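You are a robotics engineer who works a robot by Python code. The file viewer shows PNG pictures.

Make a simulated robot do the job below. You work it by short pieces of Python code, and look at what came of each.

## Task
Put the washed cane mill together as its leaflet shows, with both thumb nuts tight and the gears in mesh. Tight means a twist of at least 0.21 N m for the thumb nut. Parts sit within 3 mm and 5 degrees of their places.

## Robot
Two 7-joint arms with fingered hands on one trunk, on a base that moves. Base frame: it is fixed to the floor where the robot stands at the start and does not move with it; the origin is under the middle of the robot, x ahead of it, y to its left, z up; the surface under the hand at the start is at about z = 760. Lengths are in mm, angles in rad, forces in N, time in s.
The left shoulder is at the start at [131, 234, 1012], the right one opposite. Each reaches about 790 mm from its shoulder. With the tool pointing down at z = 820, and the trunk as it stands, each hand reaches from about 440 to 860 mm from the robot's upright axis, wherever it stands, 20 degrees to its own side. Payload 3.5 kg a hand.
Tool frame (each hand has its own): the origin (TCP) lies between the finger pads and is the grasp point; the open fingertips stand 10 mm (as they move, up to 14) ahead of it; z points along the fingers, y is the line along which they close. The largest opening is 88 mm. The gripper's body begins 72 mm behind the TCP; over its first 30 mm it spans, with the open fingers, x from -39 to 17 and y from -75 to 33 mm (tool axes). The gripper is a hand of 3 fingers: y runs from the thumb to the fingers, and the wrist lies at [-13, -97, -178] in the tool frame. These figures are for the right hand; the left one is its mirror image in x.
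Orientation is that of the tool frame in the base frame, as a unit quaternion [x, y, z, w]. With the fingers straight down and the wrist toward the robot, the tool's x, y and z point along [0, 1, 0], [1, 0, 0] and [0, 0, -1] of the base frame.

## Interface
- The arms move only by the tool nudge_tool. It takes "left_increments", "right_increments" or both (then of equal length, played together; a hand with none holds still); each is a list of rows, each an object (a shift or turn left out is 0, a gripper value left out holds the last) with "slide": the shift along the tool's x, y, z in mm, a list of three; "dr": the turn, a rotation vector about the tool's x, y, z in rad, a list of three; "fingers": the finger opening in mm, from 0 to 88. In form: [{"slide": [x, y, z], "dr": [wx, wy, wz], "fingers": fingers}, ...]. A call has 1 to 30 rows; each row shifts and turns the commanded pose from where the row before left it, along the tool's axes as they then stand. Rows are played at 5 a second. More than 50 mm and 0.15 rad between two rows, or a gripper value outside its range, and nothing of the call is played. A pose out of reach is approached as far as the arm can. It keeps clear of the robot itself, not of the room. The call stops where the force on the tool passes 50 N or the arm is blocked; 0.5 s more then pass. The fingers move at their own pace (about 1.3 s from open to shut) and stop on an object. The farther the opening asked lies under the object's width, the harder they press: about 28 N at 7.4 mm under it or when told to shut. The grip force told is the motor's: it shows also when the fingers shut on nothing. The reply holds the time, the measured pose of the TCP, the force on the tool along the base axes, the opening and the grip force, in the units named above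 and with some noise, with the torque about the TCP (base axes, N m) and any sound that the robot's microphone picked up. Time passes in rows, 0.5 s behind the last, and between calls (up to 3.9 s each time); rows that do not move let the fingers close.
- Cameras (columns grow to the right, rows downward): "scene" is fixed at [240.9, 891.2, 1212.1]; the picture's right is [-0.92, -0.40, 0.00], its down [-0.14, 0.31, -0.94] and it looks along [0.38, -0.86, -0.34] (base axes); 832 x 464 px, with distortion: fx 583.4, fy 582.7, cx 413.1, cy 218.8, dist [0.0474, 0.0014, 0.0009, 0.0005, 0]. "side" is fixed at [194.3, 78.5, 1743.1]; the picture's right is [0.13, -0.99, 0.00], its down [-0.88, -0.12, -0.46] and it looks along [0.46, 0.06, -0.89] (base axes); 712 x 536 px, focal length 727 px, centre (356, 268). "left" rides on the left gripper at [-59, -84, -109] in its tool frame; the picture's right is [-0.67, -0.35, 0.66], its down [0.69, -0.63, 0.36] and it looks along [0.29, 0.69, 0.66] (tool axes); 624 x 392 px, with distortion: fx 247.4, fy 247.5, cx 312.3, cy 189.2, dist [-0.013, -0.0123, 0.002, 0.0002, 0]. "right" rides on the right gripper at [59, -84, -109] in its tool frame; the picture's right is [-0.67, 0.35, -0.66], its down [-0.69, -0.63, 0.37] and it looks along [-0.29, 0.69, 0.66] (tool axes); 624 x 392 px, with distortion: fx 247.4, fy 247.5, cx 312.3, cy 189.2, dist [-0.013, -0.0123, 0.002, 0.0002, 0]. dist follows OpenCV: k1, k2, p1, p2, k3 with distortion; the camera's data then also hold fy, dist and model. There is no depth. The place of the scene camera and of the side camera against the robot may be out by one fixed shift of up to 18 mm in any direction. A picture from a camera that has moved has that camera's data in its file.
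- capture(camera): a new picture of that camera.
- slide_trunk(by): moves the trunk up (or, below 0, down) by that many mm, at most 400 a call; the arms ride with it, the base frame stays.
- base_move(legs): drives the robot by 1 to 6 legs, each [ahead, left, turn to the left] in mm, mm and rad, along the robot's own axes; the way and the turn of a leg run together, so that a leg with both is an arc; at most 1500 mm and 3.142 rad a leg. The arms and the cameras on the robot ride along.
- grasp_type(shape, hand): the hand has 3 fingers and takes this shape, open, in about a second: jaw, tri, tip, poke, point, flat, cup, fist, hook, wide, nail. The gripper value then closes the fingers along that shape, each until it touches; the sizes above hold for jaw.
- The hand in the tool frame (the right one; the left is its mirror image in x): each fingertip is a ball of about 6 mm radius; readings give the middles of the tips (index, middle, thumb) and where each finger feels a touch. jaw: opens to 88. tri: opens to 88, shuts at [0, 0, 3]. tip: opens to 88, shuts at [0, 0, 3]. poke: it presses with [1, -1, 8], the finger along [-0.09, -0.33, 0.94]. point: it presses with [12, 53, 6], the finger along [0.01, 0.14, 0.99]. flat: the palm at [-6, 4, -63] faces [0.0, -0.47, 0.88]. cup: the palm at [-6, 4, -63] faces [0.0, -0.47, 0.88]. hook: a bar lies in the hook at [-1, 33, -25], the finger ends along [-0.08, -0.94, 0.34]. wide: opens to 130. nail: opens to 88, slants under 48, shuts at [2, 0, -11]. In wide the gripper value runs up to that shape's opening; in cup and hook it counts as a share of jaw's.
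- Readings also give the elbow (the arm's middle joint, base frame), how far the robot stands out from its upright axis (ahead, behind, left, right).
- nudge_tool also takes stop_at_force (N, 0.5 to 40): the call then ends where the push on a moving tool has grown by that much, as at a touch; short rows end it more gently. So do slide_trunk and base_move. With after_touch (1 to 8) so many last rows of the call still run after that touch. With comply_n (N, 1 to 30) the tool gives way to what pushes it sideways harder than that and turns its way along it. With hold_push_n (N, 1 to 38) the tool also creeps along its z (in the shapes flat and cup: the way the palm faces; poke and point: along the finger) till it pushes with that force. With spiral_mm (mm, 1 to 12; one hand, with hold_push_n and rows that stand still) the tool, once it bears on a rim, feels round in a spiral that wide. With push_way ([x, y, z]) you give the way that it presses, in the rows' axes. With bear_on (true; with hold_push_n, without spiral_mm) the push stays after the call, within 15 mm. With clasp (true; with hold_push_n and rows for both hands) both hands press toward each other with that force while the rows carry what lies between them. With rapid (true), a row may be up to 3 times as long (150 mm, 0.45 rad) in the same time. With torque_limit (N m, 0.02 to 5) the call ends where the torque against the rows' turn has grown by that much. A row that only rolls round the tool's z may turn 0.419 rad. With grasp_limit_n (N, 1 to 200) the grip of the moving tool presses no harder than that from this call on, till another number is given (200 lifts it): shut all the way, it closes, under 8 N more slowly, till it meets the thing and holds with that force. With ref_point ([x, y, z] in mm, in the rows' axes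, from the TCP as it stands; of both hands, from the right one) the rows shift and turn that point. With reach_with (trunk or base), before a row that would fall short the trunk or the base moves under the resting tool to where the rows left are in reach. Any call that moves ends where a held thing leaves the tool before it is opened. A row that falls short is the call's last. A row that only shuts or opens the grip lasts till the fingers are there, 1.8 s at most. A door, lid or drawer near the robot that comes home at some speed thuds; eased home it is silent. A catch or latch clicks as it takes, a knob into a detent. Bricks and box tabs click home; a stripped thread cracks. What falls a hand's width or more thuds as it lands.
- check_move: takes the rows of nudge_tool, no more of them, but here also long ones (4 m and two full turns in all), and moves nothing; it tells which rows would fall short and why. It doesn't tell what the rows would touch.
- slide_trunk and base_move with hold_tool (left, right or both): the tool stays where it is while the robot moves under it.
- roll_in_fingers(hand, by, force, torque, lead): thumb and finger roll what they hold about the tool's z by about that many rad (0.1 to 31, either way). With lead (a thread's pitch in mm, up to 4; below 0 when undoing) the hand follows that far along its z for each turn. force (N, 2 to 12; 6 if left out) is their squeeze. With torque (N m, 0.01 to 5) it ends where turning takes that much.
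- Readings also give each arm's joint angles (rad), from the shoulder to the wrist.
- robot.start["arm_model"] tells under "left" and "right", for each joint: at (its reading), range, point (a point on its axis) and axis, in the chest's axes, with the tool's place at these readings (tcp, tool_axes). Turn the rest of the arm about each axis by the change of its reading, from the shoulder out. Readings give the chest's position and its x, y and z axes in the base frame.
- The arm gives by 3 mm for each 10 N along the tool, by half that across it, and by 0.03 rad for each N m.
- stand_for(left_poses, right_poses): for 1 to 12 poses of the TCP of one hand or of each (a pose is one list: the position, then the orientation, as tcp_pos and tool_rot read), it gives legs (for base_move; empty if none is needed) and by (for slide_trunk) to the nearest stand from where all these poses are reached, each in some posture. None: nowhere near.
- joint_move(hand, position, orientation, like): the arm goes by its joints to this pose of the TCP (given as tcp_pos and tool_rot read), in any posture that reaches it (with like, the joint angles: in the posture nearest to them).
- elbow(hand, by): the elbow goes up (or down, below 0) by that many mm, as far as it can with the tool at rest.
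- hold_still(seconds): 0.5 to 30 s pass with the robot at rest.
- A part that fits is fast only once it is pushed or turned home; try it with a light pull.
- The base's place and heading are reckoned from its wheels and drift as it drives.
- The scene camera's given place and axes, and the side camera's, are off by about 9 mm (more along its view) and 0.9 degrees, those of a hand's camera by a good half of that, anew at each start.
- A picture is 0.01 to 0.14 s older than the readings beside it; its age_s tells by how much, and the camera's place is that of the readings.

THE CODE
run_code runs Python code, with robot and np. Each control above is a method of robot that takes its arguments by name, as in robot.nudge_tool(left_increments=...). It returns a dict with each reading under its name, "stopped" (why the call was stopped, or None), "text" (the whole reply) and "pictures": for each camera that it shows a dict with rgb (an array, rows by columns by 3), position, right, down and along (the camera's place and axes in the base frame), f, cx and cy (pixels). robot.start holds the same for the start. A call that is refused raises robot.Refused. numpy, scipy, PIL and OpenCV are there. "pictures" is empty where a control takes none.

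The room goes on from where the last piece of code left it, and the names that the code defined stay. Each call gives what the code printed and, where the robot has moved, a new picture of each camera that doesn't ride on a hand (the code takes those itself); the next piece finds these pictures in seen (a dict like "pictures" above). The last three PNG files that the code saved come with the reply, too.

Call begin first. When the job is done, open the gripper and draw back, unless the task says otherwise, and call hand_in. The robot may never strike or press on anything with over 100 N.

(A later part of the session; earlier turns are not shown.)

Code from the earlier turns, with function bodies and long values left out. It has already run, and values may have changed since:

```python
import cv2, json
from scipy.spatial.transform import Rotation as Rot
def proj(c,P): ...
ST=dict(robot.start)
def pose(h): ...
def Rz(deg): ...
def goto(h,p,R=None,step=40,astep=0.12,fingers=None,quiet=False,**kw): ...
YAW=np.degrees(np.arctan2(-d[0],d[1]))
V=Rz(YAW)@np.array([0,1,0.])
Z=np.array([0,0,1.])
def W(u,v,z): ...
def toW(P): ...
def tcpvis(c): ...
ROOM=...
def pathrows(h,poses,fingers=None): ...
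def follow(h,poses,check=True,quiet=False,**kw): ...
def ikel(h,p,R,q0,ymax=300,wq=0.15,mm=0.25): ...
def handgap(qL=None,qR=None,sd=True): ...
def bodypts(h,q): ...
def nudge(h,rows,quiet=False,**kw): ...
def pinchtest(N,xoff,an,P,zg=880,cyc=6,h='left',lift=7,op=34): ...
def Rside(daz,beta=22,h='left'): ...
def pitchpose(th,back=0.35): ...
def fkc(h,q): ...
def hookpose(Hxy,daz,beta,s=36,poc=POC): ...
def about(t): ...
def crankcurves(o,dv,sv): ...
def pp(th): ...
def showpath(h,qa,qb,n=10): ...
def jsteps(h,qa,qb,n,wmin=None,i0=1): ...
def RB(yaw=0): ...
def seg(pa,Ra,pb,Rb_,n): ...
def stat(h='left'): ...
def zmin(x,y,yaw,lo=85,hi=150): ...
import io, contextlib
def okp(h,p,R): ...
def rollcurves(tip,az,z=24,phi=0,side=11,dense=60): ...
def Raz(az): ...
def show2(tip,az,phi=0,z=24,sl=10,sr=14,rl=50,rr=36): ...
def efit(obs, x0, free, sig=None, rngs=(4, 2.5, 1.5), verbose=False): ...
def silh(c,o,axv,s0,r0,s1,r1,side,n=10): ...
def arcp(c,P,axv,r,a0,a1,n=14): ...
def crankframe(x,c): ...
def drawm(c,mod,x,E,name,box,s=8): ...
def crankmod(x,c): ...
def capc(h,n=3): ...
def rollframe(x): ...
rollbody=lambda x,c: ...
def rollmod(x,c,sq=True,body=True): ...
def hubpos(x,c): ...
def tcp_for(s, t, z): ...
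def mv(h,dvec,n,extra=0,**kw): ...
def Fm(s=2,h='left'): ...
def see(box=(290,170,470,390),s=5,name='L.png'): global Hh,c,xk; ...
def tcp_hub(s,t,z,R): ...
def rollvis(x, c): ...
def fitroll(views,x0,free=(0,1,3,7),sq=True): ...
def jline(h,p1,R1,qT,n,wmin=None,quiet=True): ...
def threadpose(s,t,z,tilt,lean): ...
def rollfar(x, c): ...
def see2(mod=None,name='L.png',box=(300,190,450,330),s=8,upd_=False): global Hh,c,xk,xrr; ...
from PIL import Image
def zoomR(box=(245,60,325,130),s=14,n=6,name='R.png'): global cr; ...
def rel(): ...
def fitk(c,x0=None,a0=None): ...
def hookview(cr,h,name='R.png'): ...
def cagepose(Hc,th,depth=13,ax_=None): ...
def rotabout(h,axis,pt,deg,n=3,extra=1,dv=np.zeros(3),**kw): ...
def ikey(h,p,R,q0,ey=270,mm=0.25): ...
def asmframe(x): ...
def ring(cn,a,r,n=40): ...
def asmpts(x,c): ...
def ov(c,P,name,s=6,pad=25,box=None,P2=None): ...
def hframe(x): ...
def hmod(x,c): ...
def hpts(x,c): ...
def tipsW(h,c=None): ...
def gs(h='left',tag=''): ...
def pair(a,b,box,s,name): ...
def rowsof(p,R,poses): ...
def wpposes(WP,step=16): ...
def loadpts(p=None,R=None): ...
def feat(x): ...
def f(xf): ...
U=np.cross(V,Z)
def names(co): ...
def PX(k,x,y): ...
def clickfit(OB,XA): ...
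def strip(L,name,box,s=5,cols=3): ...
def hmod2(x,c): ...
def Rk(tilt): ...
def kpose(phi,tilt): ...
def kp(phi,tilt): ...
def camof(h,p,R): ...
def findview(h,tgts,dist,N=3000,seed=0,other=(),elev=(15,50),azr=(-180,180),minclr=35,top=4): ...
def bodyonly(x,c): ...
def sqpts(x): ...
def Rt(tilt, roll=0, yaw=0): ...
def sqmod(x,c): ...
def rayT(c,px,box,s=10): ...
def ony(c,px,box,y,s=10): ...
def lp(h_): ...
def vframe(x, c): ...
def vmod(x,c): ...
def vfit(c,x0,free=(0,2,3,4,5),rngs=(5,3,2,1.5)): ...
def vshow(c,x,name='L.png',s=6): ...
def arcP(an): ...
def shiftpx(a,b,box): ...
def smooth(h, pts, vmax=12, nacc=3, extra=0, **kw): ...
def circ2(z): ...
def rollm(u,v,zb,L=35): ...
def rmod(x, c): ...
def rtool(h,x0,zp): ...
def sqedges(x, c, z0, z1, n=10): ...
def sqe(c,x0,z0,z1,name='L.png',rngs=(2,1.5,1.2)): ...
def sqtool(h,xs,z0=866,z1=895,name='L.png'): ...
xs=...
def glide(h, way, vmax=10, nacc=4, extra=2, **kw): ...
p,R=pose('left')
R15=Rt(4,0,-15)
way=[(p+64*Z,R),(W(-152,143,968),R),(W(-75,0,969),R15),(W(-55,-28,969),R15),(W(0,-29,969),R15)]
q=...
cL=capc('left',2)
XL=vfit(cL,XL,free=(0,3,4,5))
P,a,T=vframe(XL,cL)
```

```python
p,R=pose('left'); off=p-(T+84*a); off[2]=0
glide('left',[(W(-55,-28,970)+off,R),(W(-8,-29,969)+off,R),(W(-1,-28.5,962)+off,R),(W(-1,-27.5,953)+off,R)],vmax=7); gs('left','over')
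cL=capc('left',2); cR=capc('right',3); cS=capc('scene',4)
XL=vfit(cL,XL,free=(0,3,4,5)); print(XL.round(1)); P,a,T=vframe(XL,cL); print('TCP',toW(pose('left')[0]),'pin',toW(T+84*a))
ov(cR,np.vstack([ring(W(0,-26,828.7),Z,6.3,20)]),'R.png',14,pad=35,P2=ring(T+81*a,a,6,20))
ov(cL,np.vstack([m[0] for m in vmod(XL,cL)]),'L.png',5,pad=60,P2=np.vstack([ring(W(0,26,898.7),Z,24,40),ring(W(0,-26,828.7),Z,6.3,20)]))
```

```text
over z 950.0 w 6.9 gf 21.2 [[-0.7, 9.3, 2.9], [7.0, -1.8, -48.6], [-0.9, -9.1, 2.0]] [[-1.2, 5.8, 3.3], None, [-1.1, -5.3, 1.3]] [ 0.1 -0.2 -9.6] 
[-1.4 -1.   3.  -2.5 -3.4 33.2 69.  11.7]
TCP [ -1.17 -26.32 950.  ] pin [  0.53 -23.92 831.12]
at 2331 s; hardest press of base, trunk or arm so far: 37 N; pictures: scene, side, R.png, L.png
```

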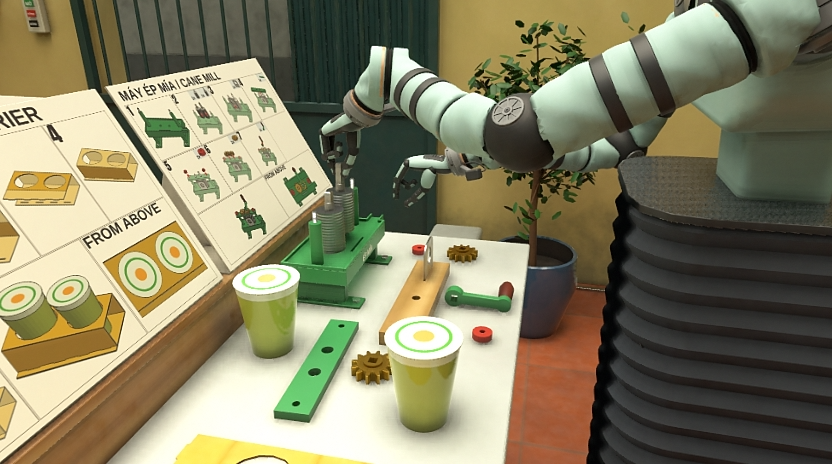

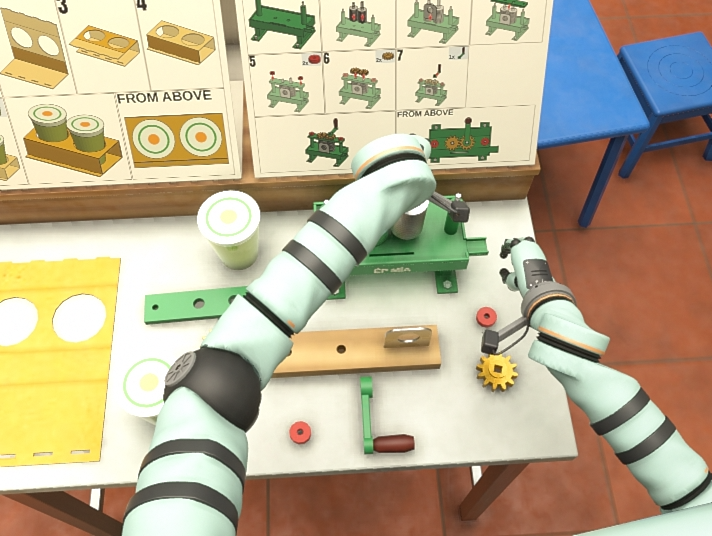

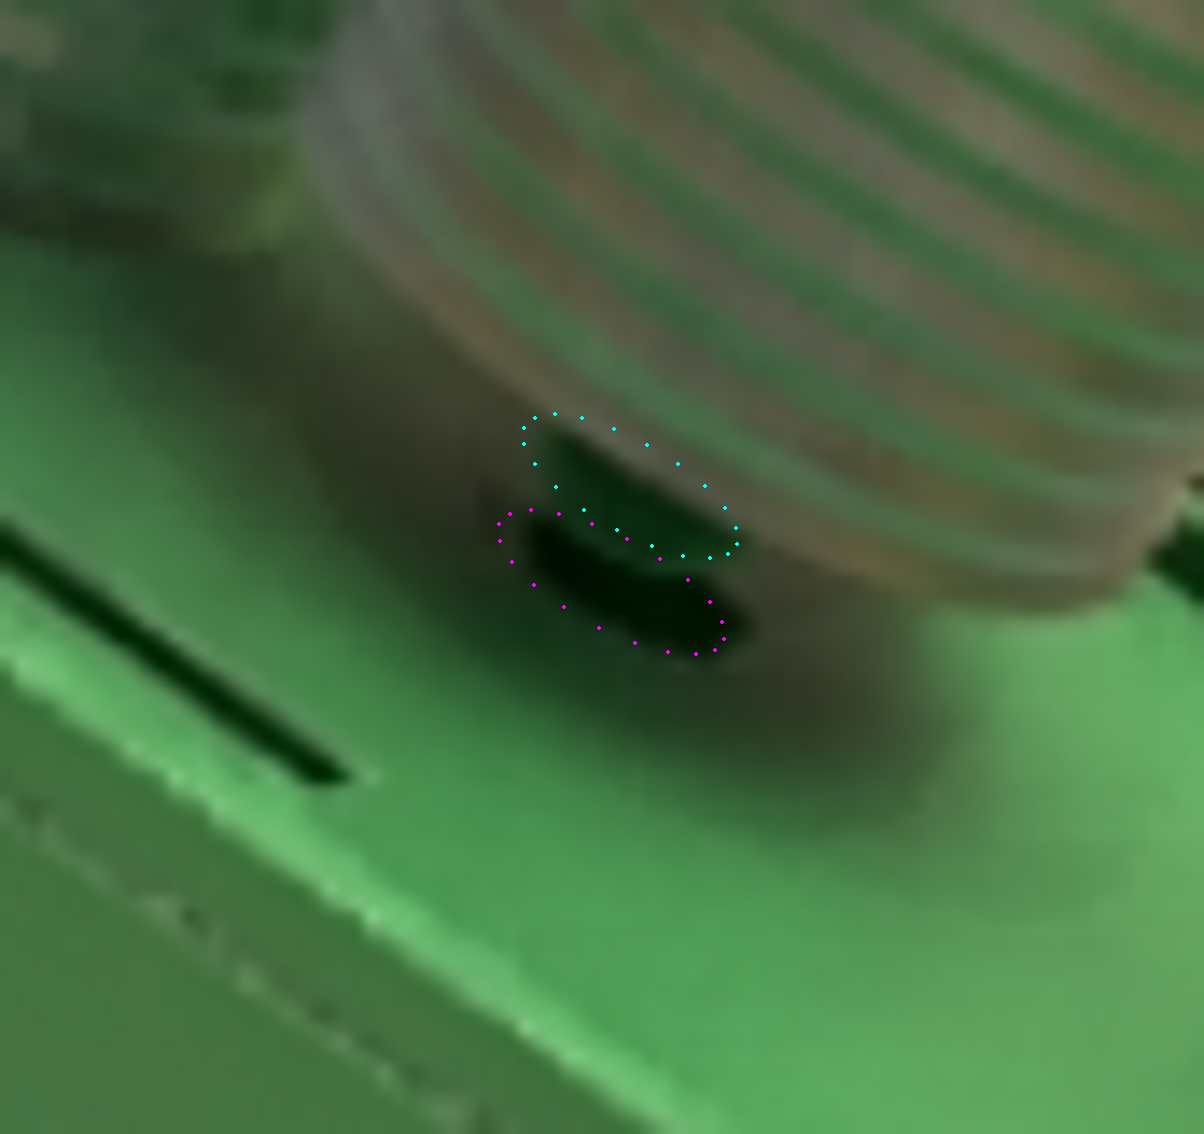

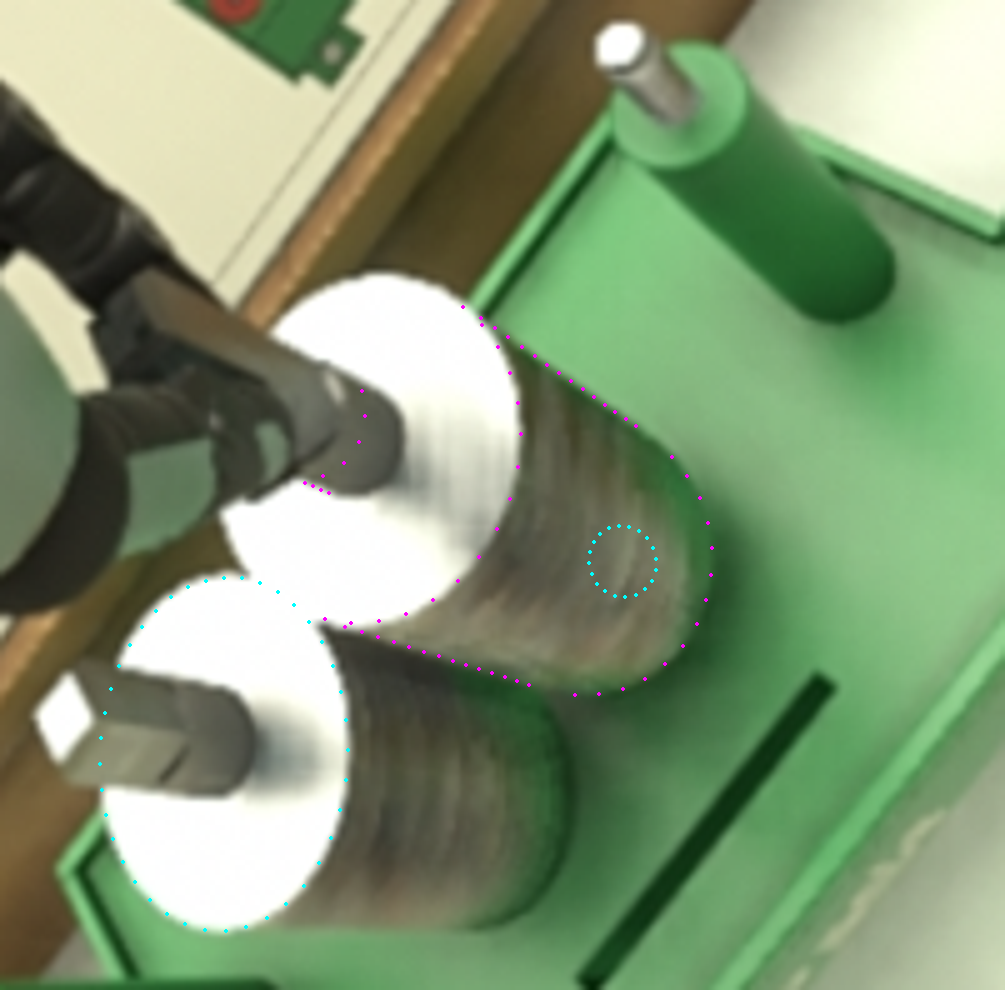

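```python
mv('left',-1.5*V,3,extra=6); gs('left')
for k in range(3):
    cL=capc('left',1); XL=vfit(cL,XL,free=(0,3,4,5)); P,a,T=vframe(XL,cL); print(XL.round(1),'TCP',toW(pose('left')[0]),'pin',toW(T+84*a))
    if k<2: nudge('left',[{}],quiet=True)
cR=capc('right',3)
ov(cR,np.vstack([ring(W(0,-26,828.7),Z,6.3,20)]),'R.png',14,pad=35,P2=ring(T+81*a,a,6,20))
```

```text
z 949.7 w 6.9 gf 21.3 [[-0.7, 9.3, 2.9], [7.0, -1.8, -48.6], [-0.9, -9.1, 2.0]] [[-0.8, 5.5, 2.8], None, [-0.6, -4.7, 1.8]] [ -0.1   0.1 -10. ] 
[-1.2 -1.   3.  -1.4 -3.4 33.5 69.  11.7] TCP [ -1.09 -29.01 949.7 ] pin [  0.   -27.87 830.16]
[-1.3 -1.   3.  -0.8 -3.5 33.4 69.  11.7] TCP [ -1.09 -29.01 949.7 ] pin [ -0.57 -29.28 830.28]
[-1.4 -1.   3.  -1.3 -3.6 33.3 69.  11.7] TCP [ -1.09 -29.01 949.7 ] pin [ -0.59 -28.38 830.37]
at 2334 s; hardest press of base, trunk or arm so far: 37 N; pictures: scene, side, R.png
```

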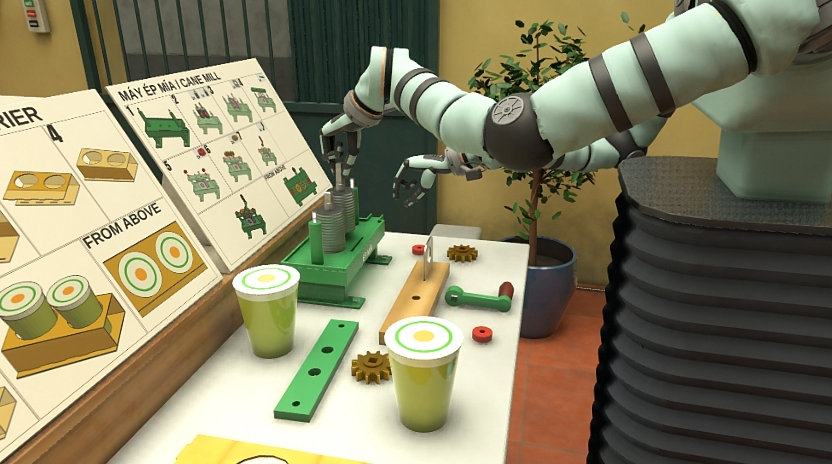

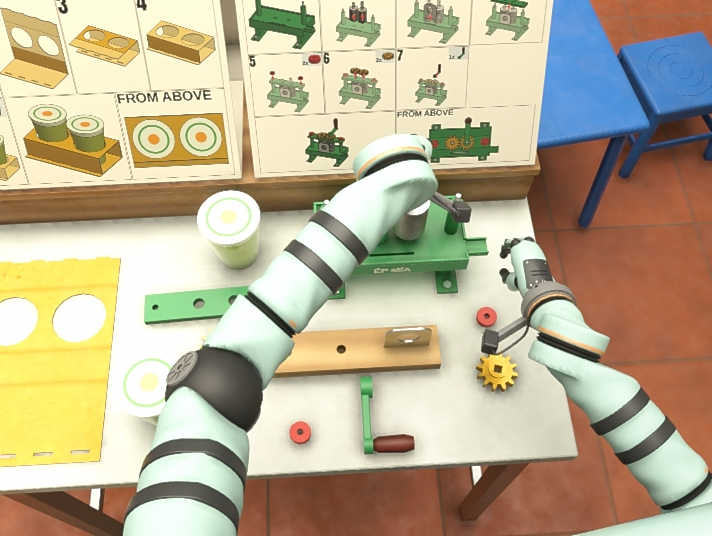

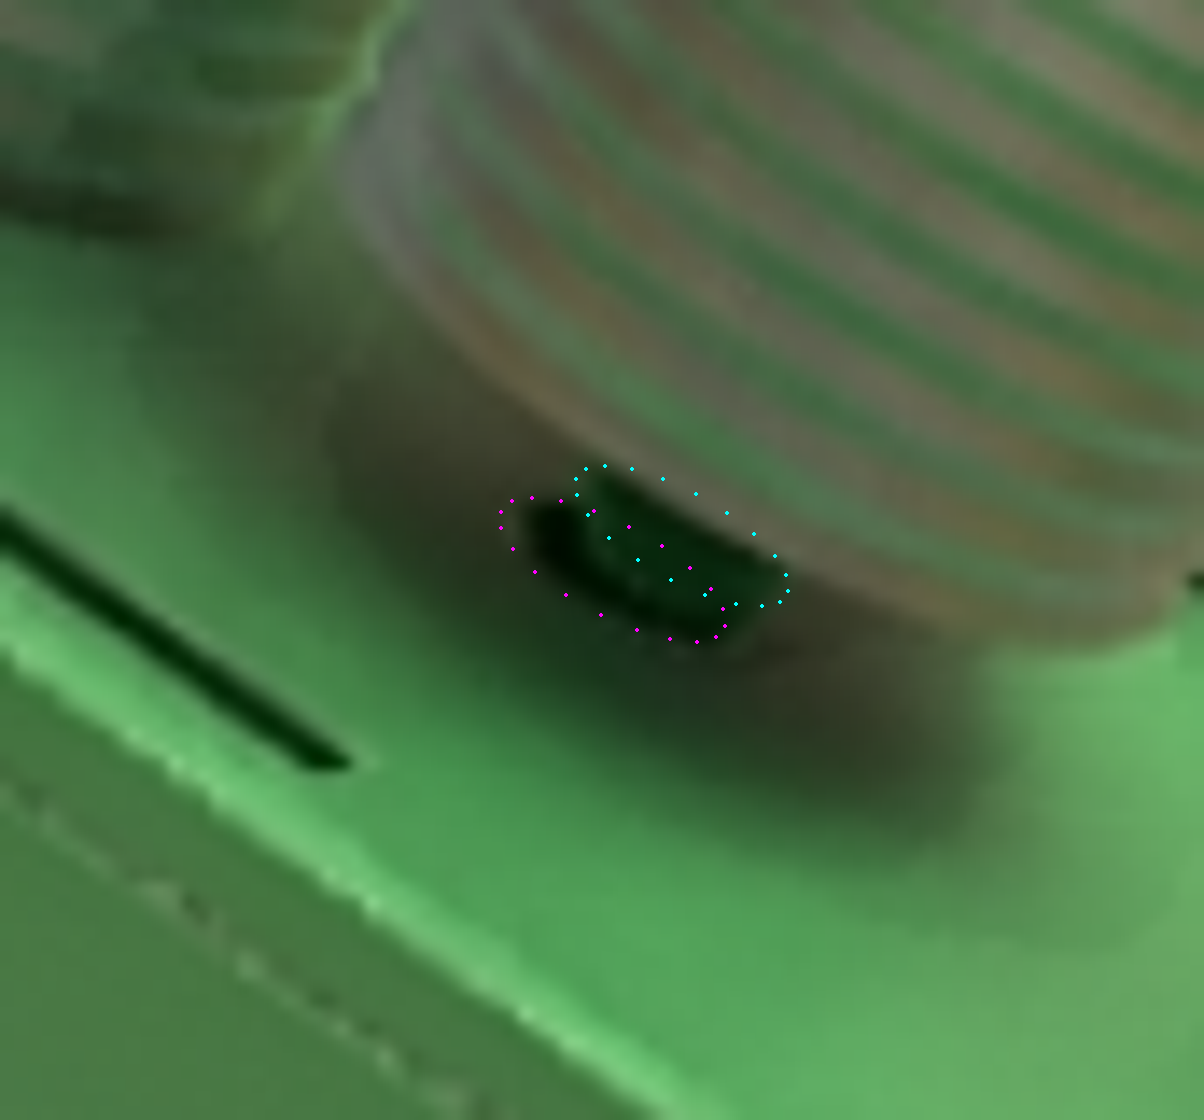

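```python
mv('left',0.7*V-2*Z,3,extra=2); gs('left','a')
for k in range(9):
    mv('left',-2.5*Z,2,extra=2); gs('left',str(k))
    if ST['stopped'] or ST['left_mean force'][2]>-3: break
cL=capc('left',2); cR=capc('right',3)
XL=vfit(cL,XL,free=(0,3,4,5)); P,a,T=vframe(XL,cL); print(XL.round(1),'TCP',toW(pose('left')[0]),'pin',toW(T+84*a),'top',toW(T))
ov(cR,np.vstack([ring(W(0,-26,829.7),Z,24,40)]),'R.png',9,pad=35,P2=ring(T+81*a,a,6,20))
```

```text
a z 948.2 w 6.9 gf 21.1 [[-0.7, 9.3, 2.9], [7.0, -1.8, -48.6], [-0.9, -9.1, 2.0]] [[-1.6, 5.9, 2.6], None, [-0.3, -5.2, 2.1]] [ -0.2  -0.2 -10. ] 
0 z 946.4 w 6.9 gf 21.6 [[-1.5, 8.7, 2.3], [7.0, -1.8, -48.6], [-0.1, -9.8, 2.0]] [[-1.4, 6.2, 2.9], None, [0.2, -5.6, 1.7]] [ -0.1   0.  -10.5] 
1 z 944.7 w 6.9 gf 20.8 [[-0.8, 9.0, 3.6], [7.0, -1.8, -48.6], [-0.1, -9.8, 2.0]] [[-0.5, 6.9, 2.8], None, [-0.2, -4.9, 1.4]] [-0.3  0.1 -9.5] 
2 z 942.0 w 6.9 gf 20.8 [[-0.8, 9.0, 3.6], [7.0, -1.8, -48.6], [-0.1, -9.8, 2.0]] [[-1.2, 5.1, 2.9], None, [0.0, -5.1, 1.9]] [  0.    0.2 -10.1] 
3 z 938.9 w 6.9 gf 20.4 [[-0.8, 9.0, 3.6], [7.0, -1.8, -48.6], [-0.1, -9.8, 2.0]] [[-1.0, 5.7, 3.6], None, [0.0, -4.8, 2.4]] [ -0.2   0.7 -10.1] 
4 z 937.1 w 6.9 gf 21.0 [[-0.8, 9.0, 3.6], [7.0, -1.8, -48.6], [-0.1, -9.8, 2.0]] [[-0.6, 5.9, 2.6], None, [-0.4, -4.4, 2.6]] [  0.6  -0.3 -10.4] 
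5 z 934.3 w 6.9 gf 21.1 [[-0.9, 8.5, 3.4], [7.0, -1.8, -48.6], [-0.6, -8.9, 1.7]] [[-0.9, 6.4, 1.8], None, [-1.9, -4.5, 1.9]] [-0.1 -0.1 -9.9] 
6 z 934.6 w 6.9 gf 21.1 [[-1.4, 8.9, 3.4], [7.0, -1.8, -48.6], [-0.6, -8.9, 1.7]] [[-0.5, 5.2, 3.4], None, [-0.7, -4.9, 2.7]] [ 1.2  0.8 -4.7] 
7 z 934.6 w 7.0 gf 20.7 [[-1.4, 8.9, 3.4], [7.0, -1.8, -48.6], [-0.6, -8.9, 1.7]] [[-1.1, 6.0, 2.9], None, [-0.8, -5.1, 2.4]] [2.1 1.1 0.6] 
[-1.2 -1.   3.  -1.  -3.6 31.8 69.  11.7] TCP [  0.25 -27.26 934.6 ] pin [  0.06 -27.12 814.44] top [ -0.85 -27.67 898.44]
at 2342 s; hardest press of base, trunk or arm so far: 37 N; pictures: scene, side, R.png
```

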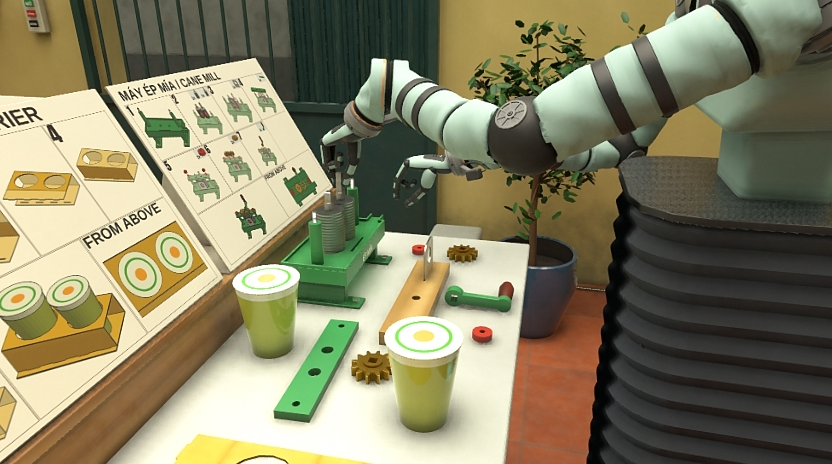

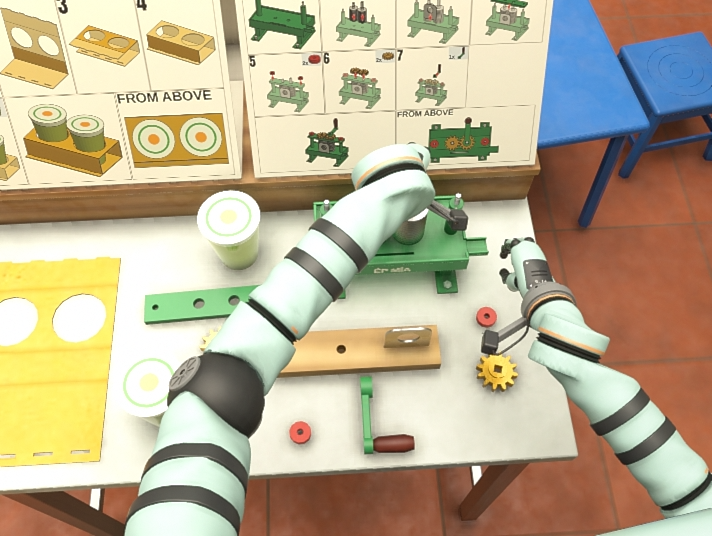

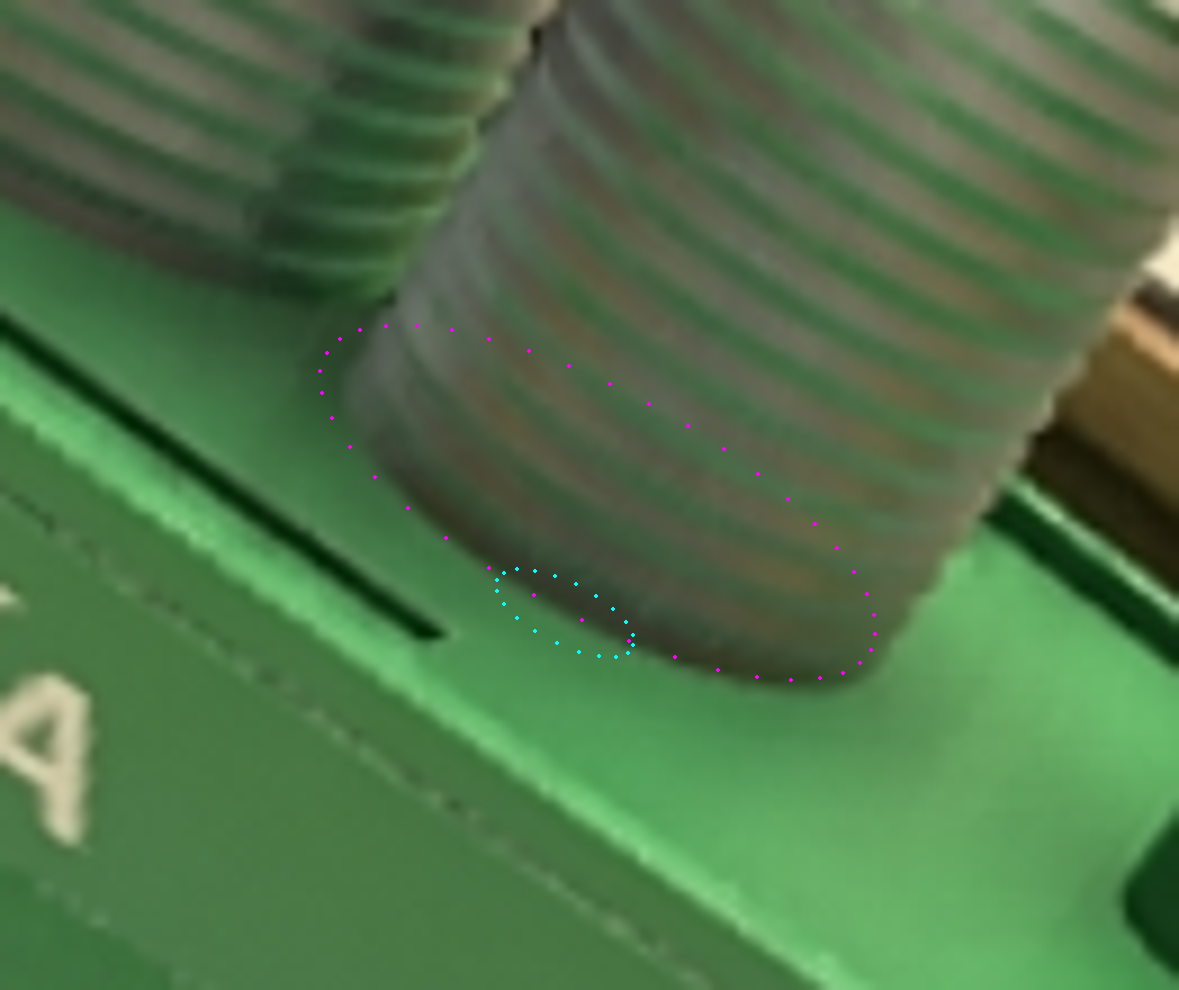

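```python
nudge('left',[{'fingers':20},{},{},{'fingers':32},{},{}],quiet=True); gs('left','open')
mv('left',42*Z,3,extra=2,stop_at_force=4); gs('left','up')
cA=capc('left',4)
ROOM.pop('lroller'); ROOM['lrollerM']=((-24,-50,830),(24,-2,900)); ROOM['lshaft']=((-8,-34,900),(8,-18,950))
ov(cA,np.vstack([rollm(0,26,829.7,32),rollm(0,-26,829.7,50)]),'L.png',6,pad=25)
follow('left',[(W(-125,10,975),Rt(4,0,0)),(W(-135,5,885),Rt(4,0,0))],quiet=True); nudge('left',[{},{}],quiet=True); stat('left')
cB=capc('left',4); cR=capc('right',4)
Image.fromarray(cB['rgb']).resize((1248,784),Image.BICUBIC).save('B.png')
```

```text
open z 934.6 w 31.5 gf 0.1 [[-0.6, 20.6, 3.3], [6.5, -3.2, -39.2], [-0.2, -22.5, 2.1]] None [ 0.5  0.  -0.9] 
up z 972.3 w 31.5 gf 0.1 [[-0.6, 20.6, 3.3], [6.5, -3.2, -39.2], [-0.2, -22.5, 2.1]] None [ 0.1  0.1 -0.2] 
left B [497.5  37.1 884.4] q [ 0.65  0.26 -0.76  1.71  0.58 -1.79  1.51] elb [229. 277. 992.] clr (np.float64(35.89205942103331), 'plate') w 31.6
at 2351 s; hardest press of base, trunk or arm so far: 37 N; pictures: scene, side, L.png, B.png
```

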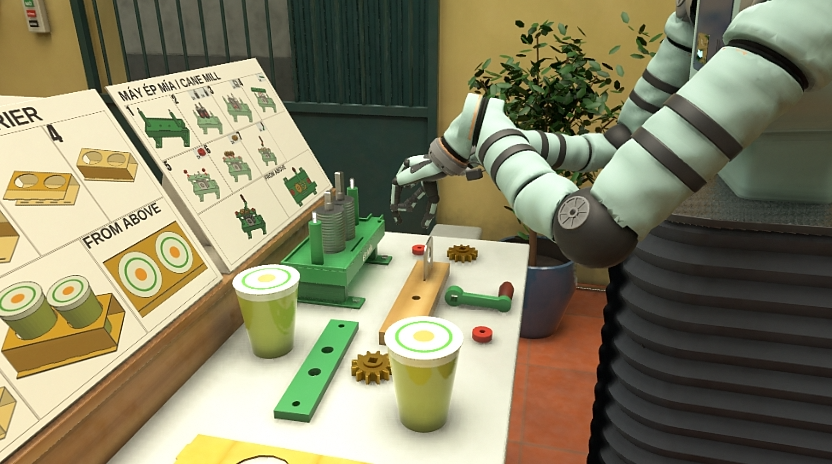

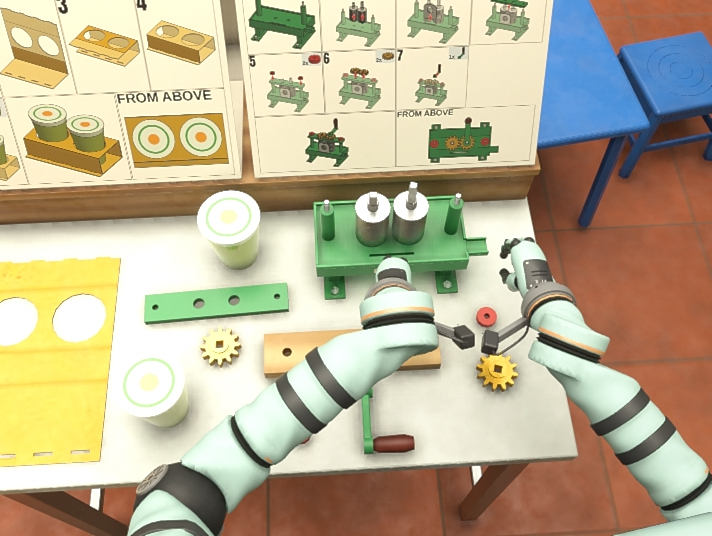

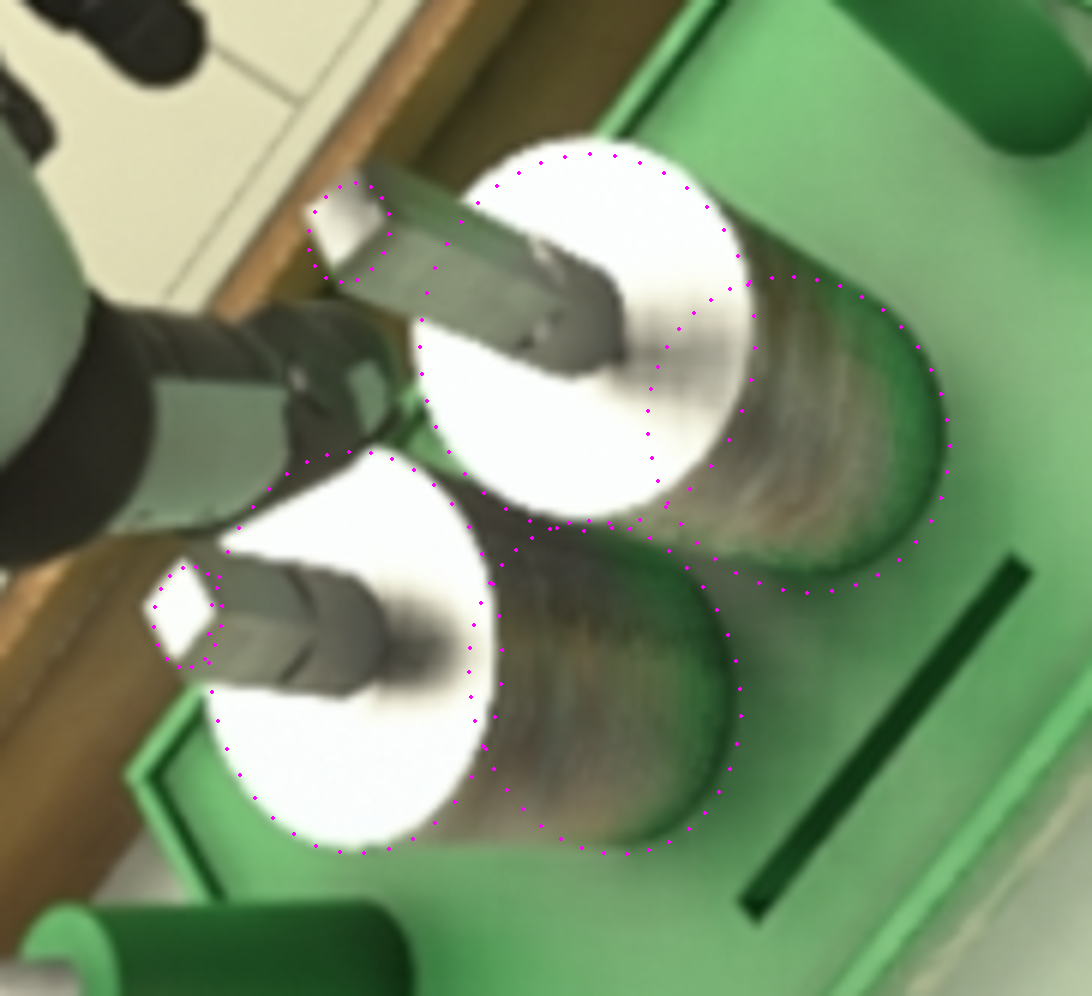

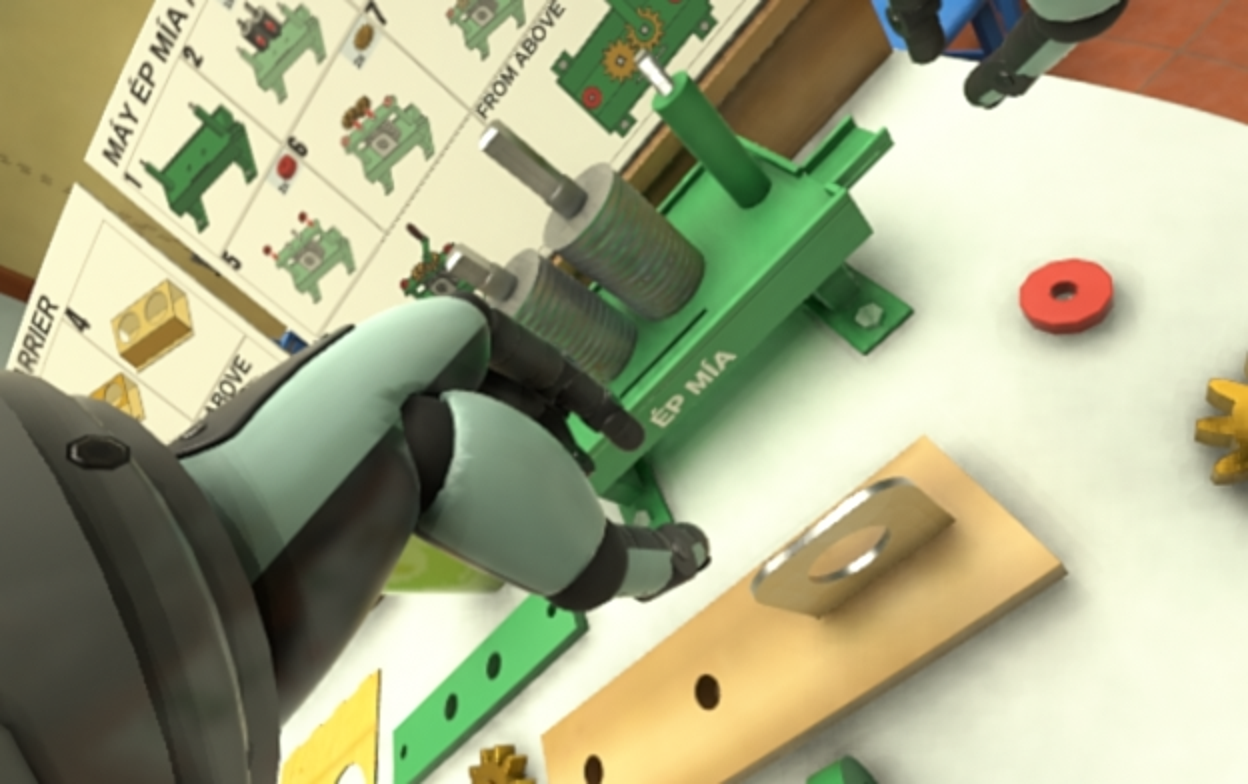

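```python
nudge('left',[{'fingers':3},{},{}],quiet=True,grasp_limit_n=3); gs('left')
cS=capc('scene',12); cR=capc('right',4); cB=capc('left',4)
def planeview(c,O,e1,e2,r1,r2,s=5,g=10):
    a=r1[0]+np.arange(int((r1[1]-r1[0])*s))/s; b=r2[0]+np.arange(int((r2[1]-r2[0])*s))/s; A,Bb=np.meshgrid(a,b)
    px_=proj(c,O+A.reshape(-1,1)*e1+Bb.reshape(-1,1)*e2).astype(np.float32); im=cv2.remap(c['rgb'],px_[:,0].reshape(A.shape),px_[:,1].reshape(A.shape),cv2.INTER_CUBIC)
    if g:
        for t in range(int(np.ceil(r1[0]/g)*g),int(r1[1]),g):
            k=int((t-r1[0])*s); im[::7,k]=(255,0,255); cv2.putText(im,str(t),(k+2,10),0,0.35,(255,0,0),1)
        for t in range(int(np.ceil(r2[0]/g)*g),int(r2[1]),g):
            k=int((t-r2[0])*s); im[k,::7]=(255,0,255); cv2.putText(im,str(t),(2,k-2),0,0.35,(255,0,0),1)
    return im
p,R=pose('left')
Image.fromarray(planeview(cS,p,R[:,1],R[:,2],(-70,70),(-110,20),7)).save('S.png')
Image.fromarray(planeview(cB,W(-162,0,0),-V,-Z,(-35,60),(-850,-765),9)).save('B.png')
Image.fromarray(planeview(cS,W(-162,-12,0),U,-Z,(-35,35),(-850,-755),9)).save('R.png')
```

```text
z 884.6 w 3.8 gf 0.1 [[-0.9, 7.6, 4.2], [7.7, -2.8, -40.1], [-0.1, -8.8, 2.1]] None [-0.1  0.   0.1]
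at 2353 s; hardest press of base, trunk or arm so far: 37 N; pictures: scene, side, S.png, B.png, R.png
```

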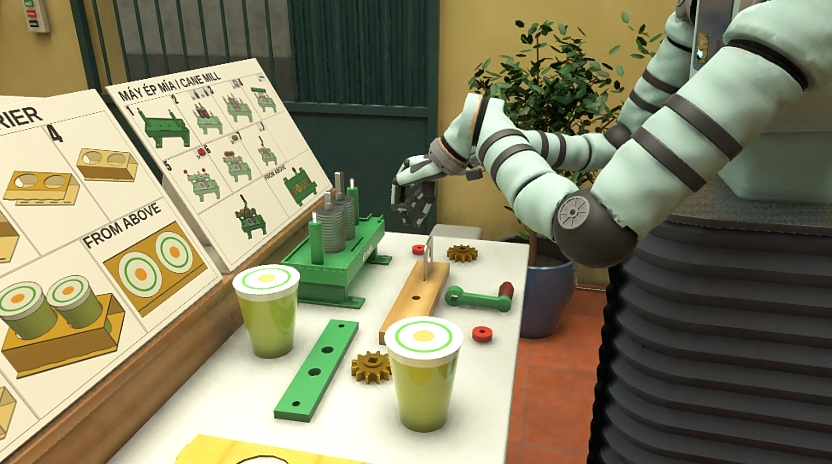

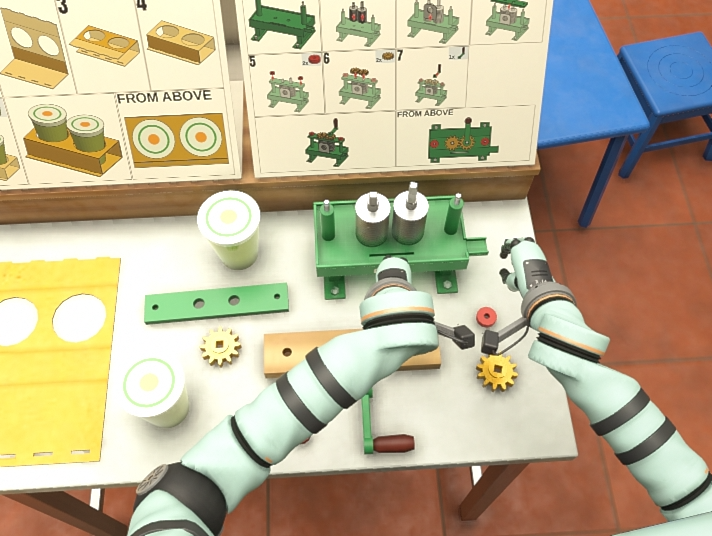

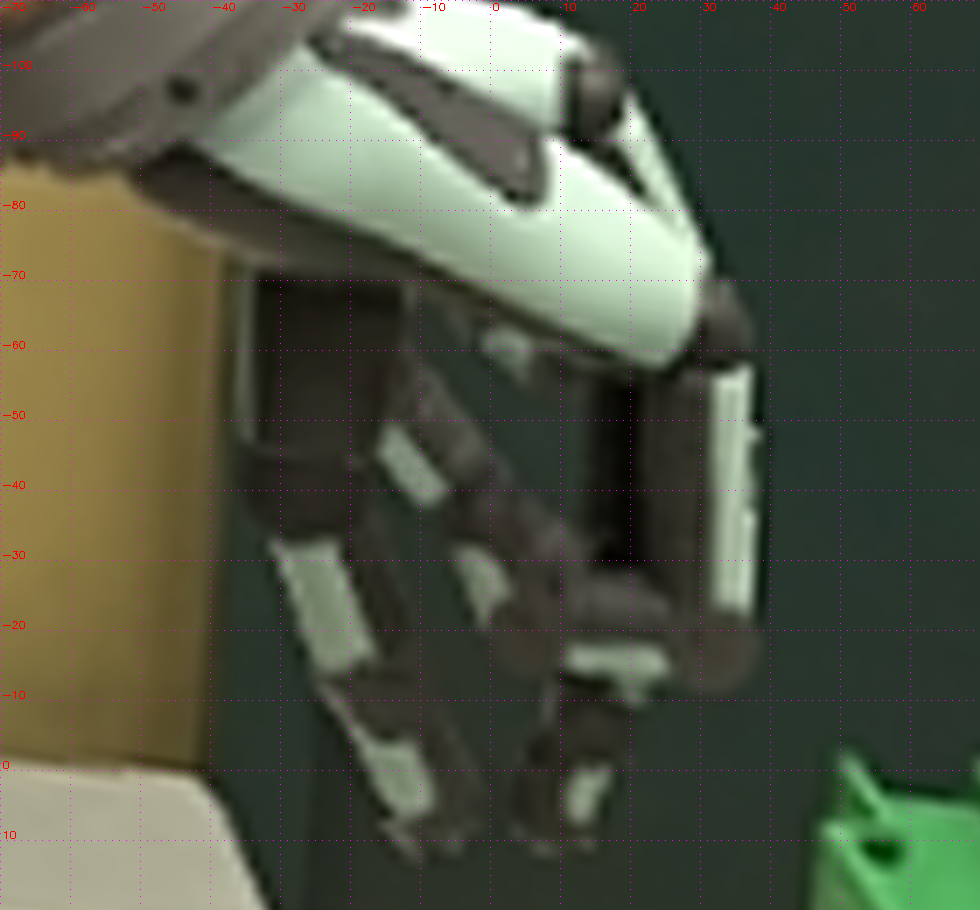

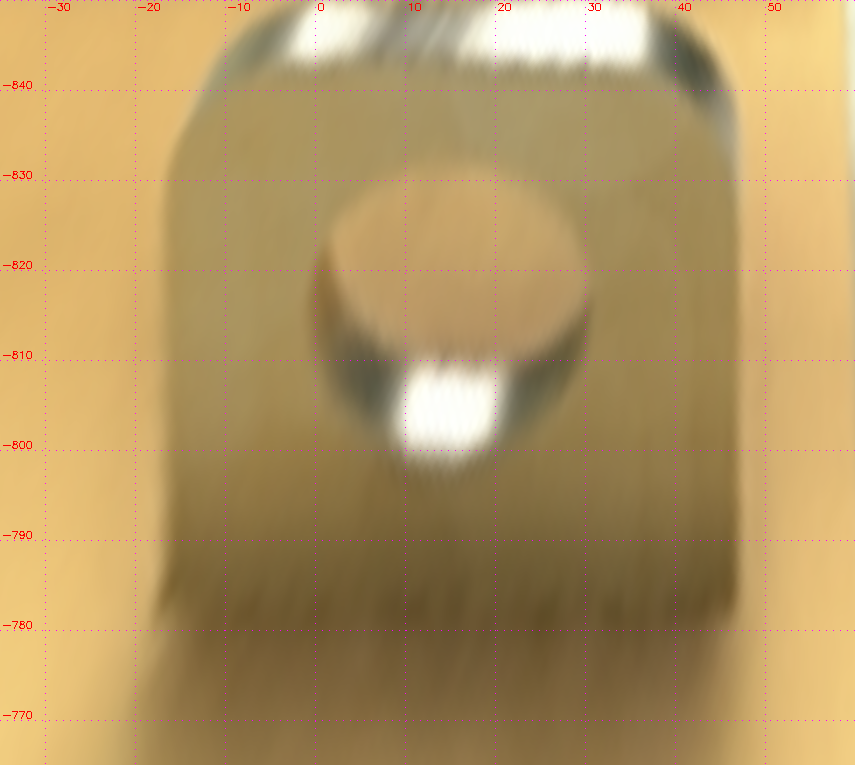

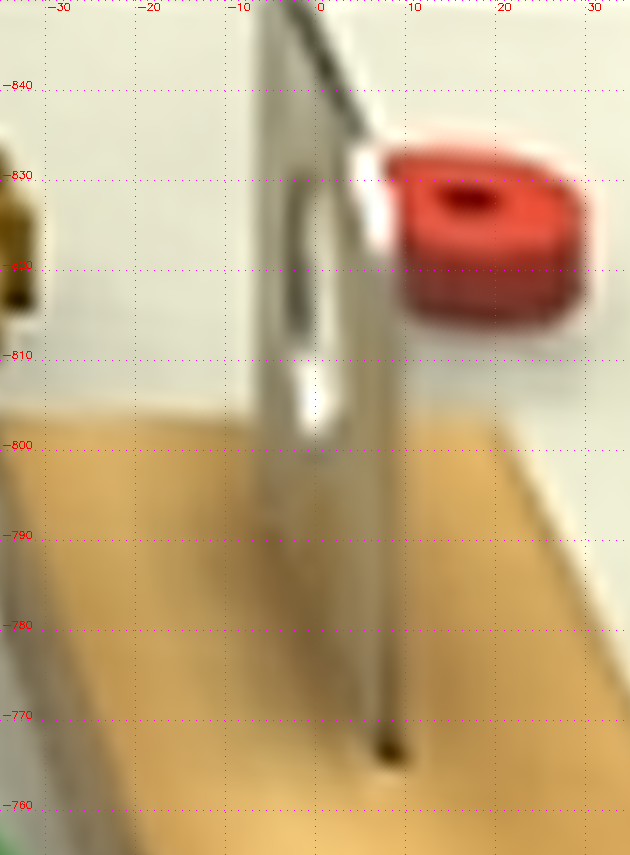

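```python
Image.fromarray(planeview(cA,W(0,0,828.7),-V,-U,(-45,45),(20,55),14,5)).save('A.png')
q0=np.array(ST['left_joint angles']); R8=Rt(8,0,0)
oth=[]
for P in [W(-37,-2,888),W(-37,-2,920),W(-100,-10,920),W(-160.5,-17,840)]:
    q,e,el=ikel('left',P,R8,q0); print(toW(P),e,el,round(handgap(q,sd=False))); oth+=bodypts('left',q)[:14]
ROOM['plate']=((-165,-48,760),(-156,18,844))
res=findview('right',[W(-37,0,832)],165,N=4000,other=oth,elev=(14,32),azr=(75,98),minclr=22,top=6)
```

```text
[-37.  -2. 888.] 0.0 [ 277.  250. 1036.] 54
[-37.  -2. 920.] 0.0 [ 279.  247. 1038.] 71
[-100.  -10.  920.] 0.0 [ 251.  260. 1009.] 46
[-160.5  -17.   840. ] 0.0 [208. 275. 977.] 14
at 2353 s; hardest press of base, trunk or arm so far: 37 N; pictures: A.png
```

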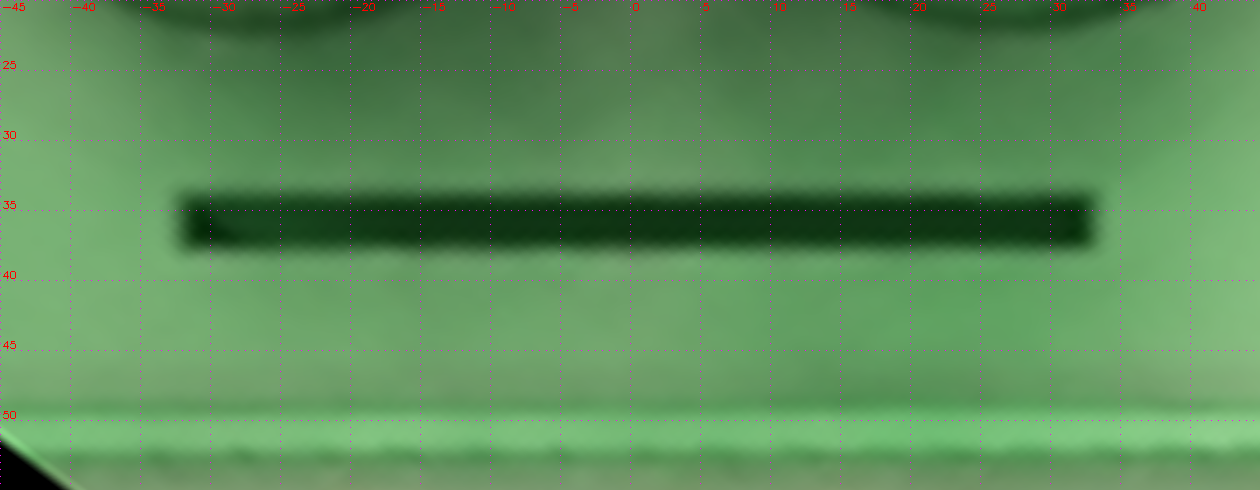

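```python
pR,RR=pose('right'); print(toW(camof('right',pR,RR)[0]))
goto('right',pR-50*V+10*U-15*Z,RR,step=25,quiet=True); stat('right')
nudge('left',[{'fingers':20},{}],quiet=True)
R8=Rt(7.5,0,0)
glide('left',[(W(-160.5,-16.5,875),R8),(W(-160.5,-16.5,856),R8)],vmax=12); gs('left'); print(handgap(sd=False))
cB=capc('left',4); cR=capc('right',4); cS=capc('scene',6)
def plate_outline(x,H=73,Wd=64,rc=12,face=-1):
    # x: top-centre u,v,z, yaw, pitch(top toward +u), roll(top toward +v) in deg
    Rm=Rz(YAW+x[3])@Rot.from_euler('y',x[4],degrees=True).as_matrix()@Rot.from_euler('x',-x[5],degrees=True).as_matrix(); O=W(*x[:3])+Rm[:,0]*face*1.5
    f=lambda a,b: O+np.outer(a,Rm[:,1])-np.outer(b,Rm[:,2])
    return f,Rm
def pmod(x,c,bot=58):
    f,Rm=plate_outline(x); g,_=plate_outline(x,face=1); im=c['rgb'].astype(float); Wd=x[6]; t=np.radians(np.linspace(200,340,12)); o=np.ones
    sd=np.sign((c['position']-W(*x[:3]))@Rm[:,1])
    return [(f(-sd*Wd/2*o(10),np.linspace(16,bot,10)),im,8),(g(sd*Wd/2*o(10),np.linspace(16,bot,10)),im,8),(f(np.linspace(-18,18,10),0*o(10)),im,8),(f(16*np.cos(t),x[7]+16*np.sin(t)),im,6),(f(16*np.cos(t),x[7]-16*np.sin(t)),im,6)]
XP=[-160.5,-15,842.5,0,0,0,64,26.5]
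ov(cB,np.vstack([m[0] for m in pmod(XP,cB)]),'L.png',8,pad=30,P2=tipsW('left',cB)); ov(cR,np.vstack([m[0] for m in pmod(XP,cR)]),'R.png',8,pad=30)
```

```text
[-206.75 -103.28  929.58]
right B [ 566.8 -170.9  850.2] q [ 0.32  0.39 -0.45  1.62 -0.01 -0.82  1.12] elb [ 142. -332.  959.] clr (np.float64(52.64521766590697), 'spout') w 11.6 
 z 856.3 w 22.1 gf 0.2 [[0.3, 15.1, 2.7], [7.7, -2.8, -40.1], [-0.3, -15.8, 2.2]] None [-0.2  0.4  0.4] 
62.89175476268127
Traceback (most recent call last):
  File "code431", line 17, in <module>
    ov(cB,np.vstack([m[0] for m in pmod(XP,cB)]),'L.png',8,pad=30,P2=tipsW('left',cB)); ov(cR,np.vstack([m[0] for m in pmod(XP,cR)]),'R.png',8,pad=30)
                                                                                        ~~^^^^^^^^^^^^^^^^^^^^^^^^^^^^^^^^^^^^^^^^^^^^^^^^^^^^^^^^^^^^
  File "code353", line 19, in ov
    im=Image.fromarray(np.clip(c['rgb'],0,255).astype(np.uint8)).crop(box); im=im.resize((im.width*s,im.height*s),Image.BICUBIC); d=ImageDraw.Draw(im)
ValueError: Coordinate 'right' is less than 'left'
at 2357 s; hardest press of base, trunk or arm so far: 37 N; pictures: scene, side, L.png
```

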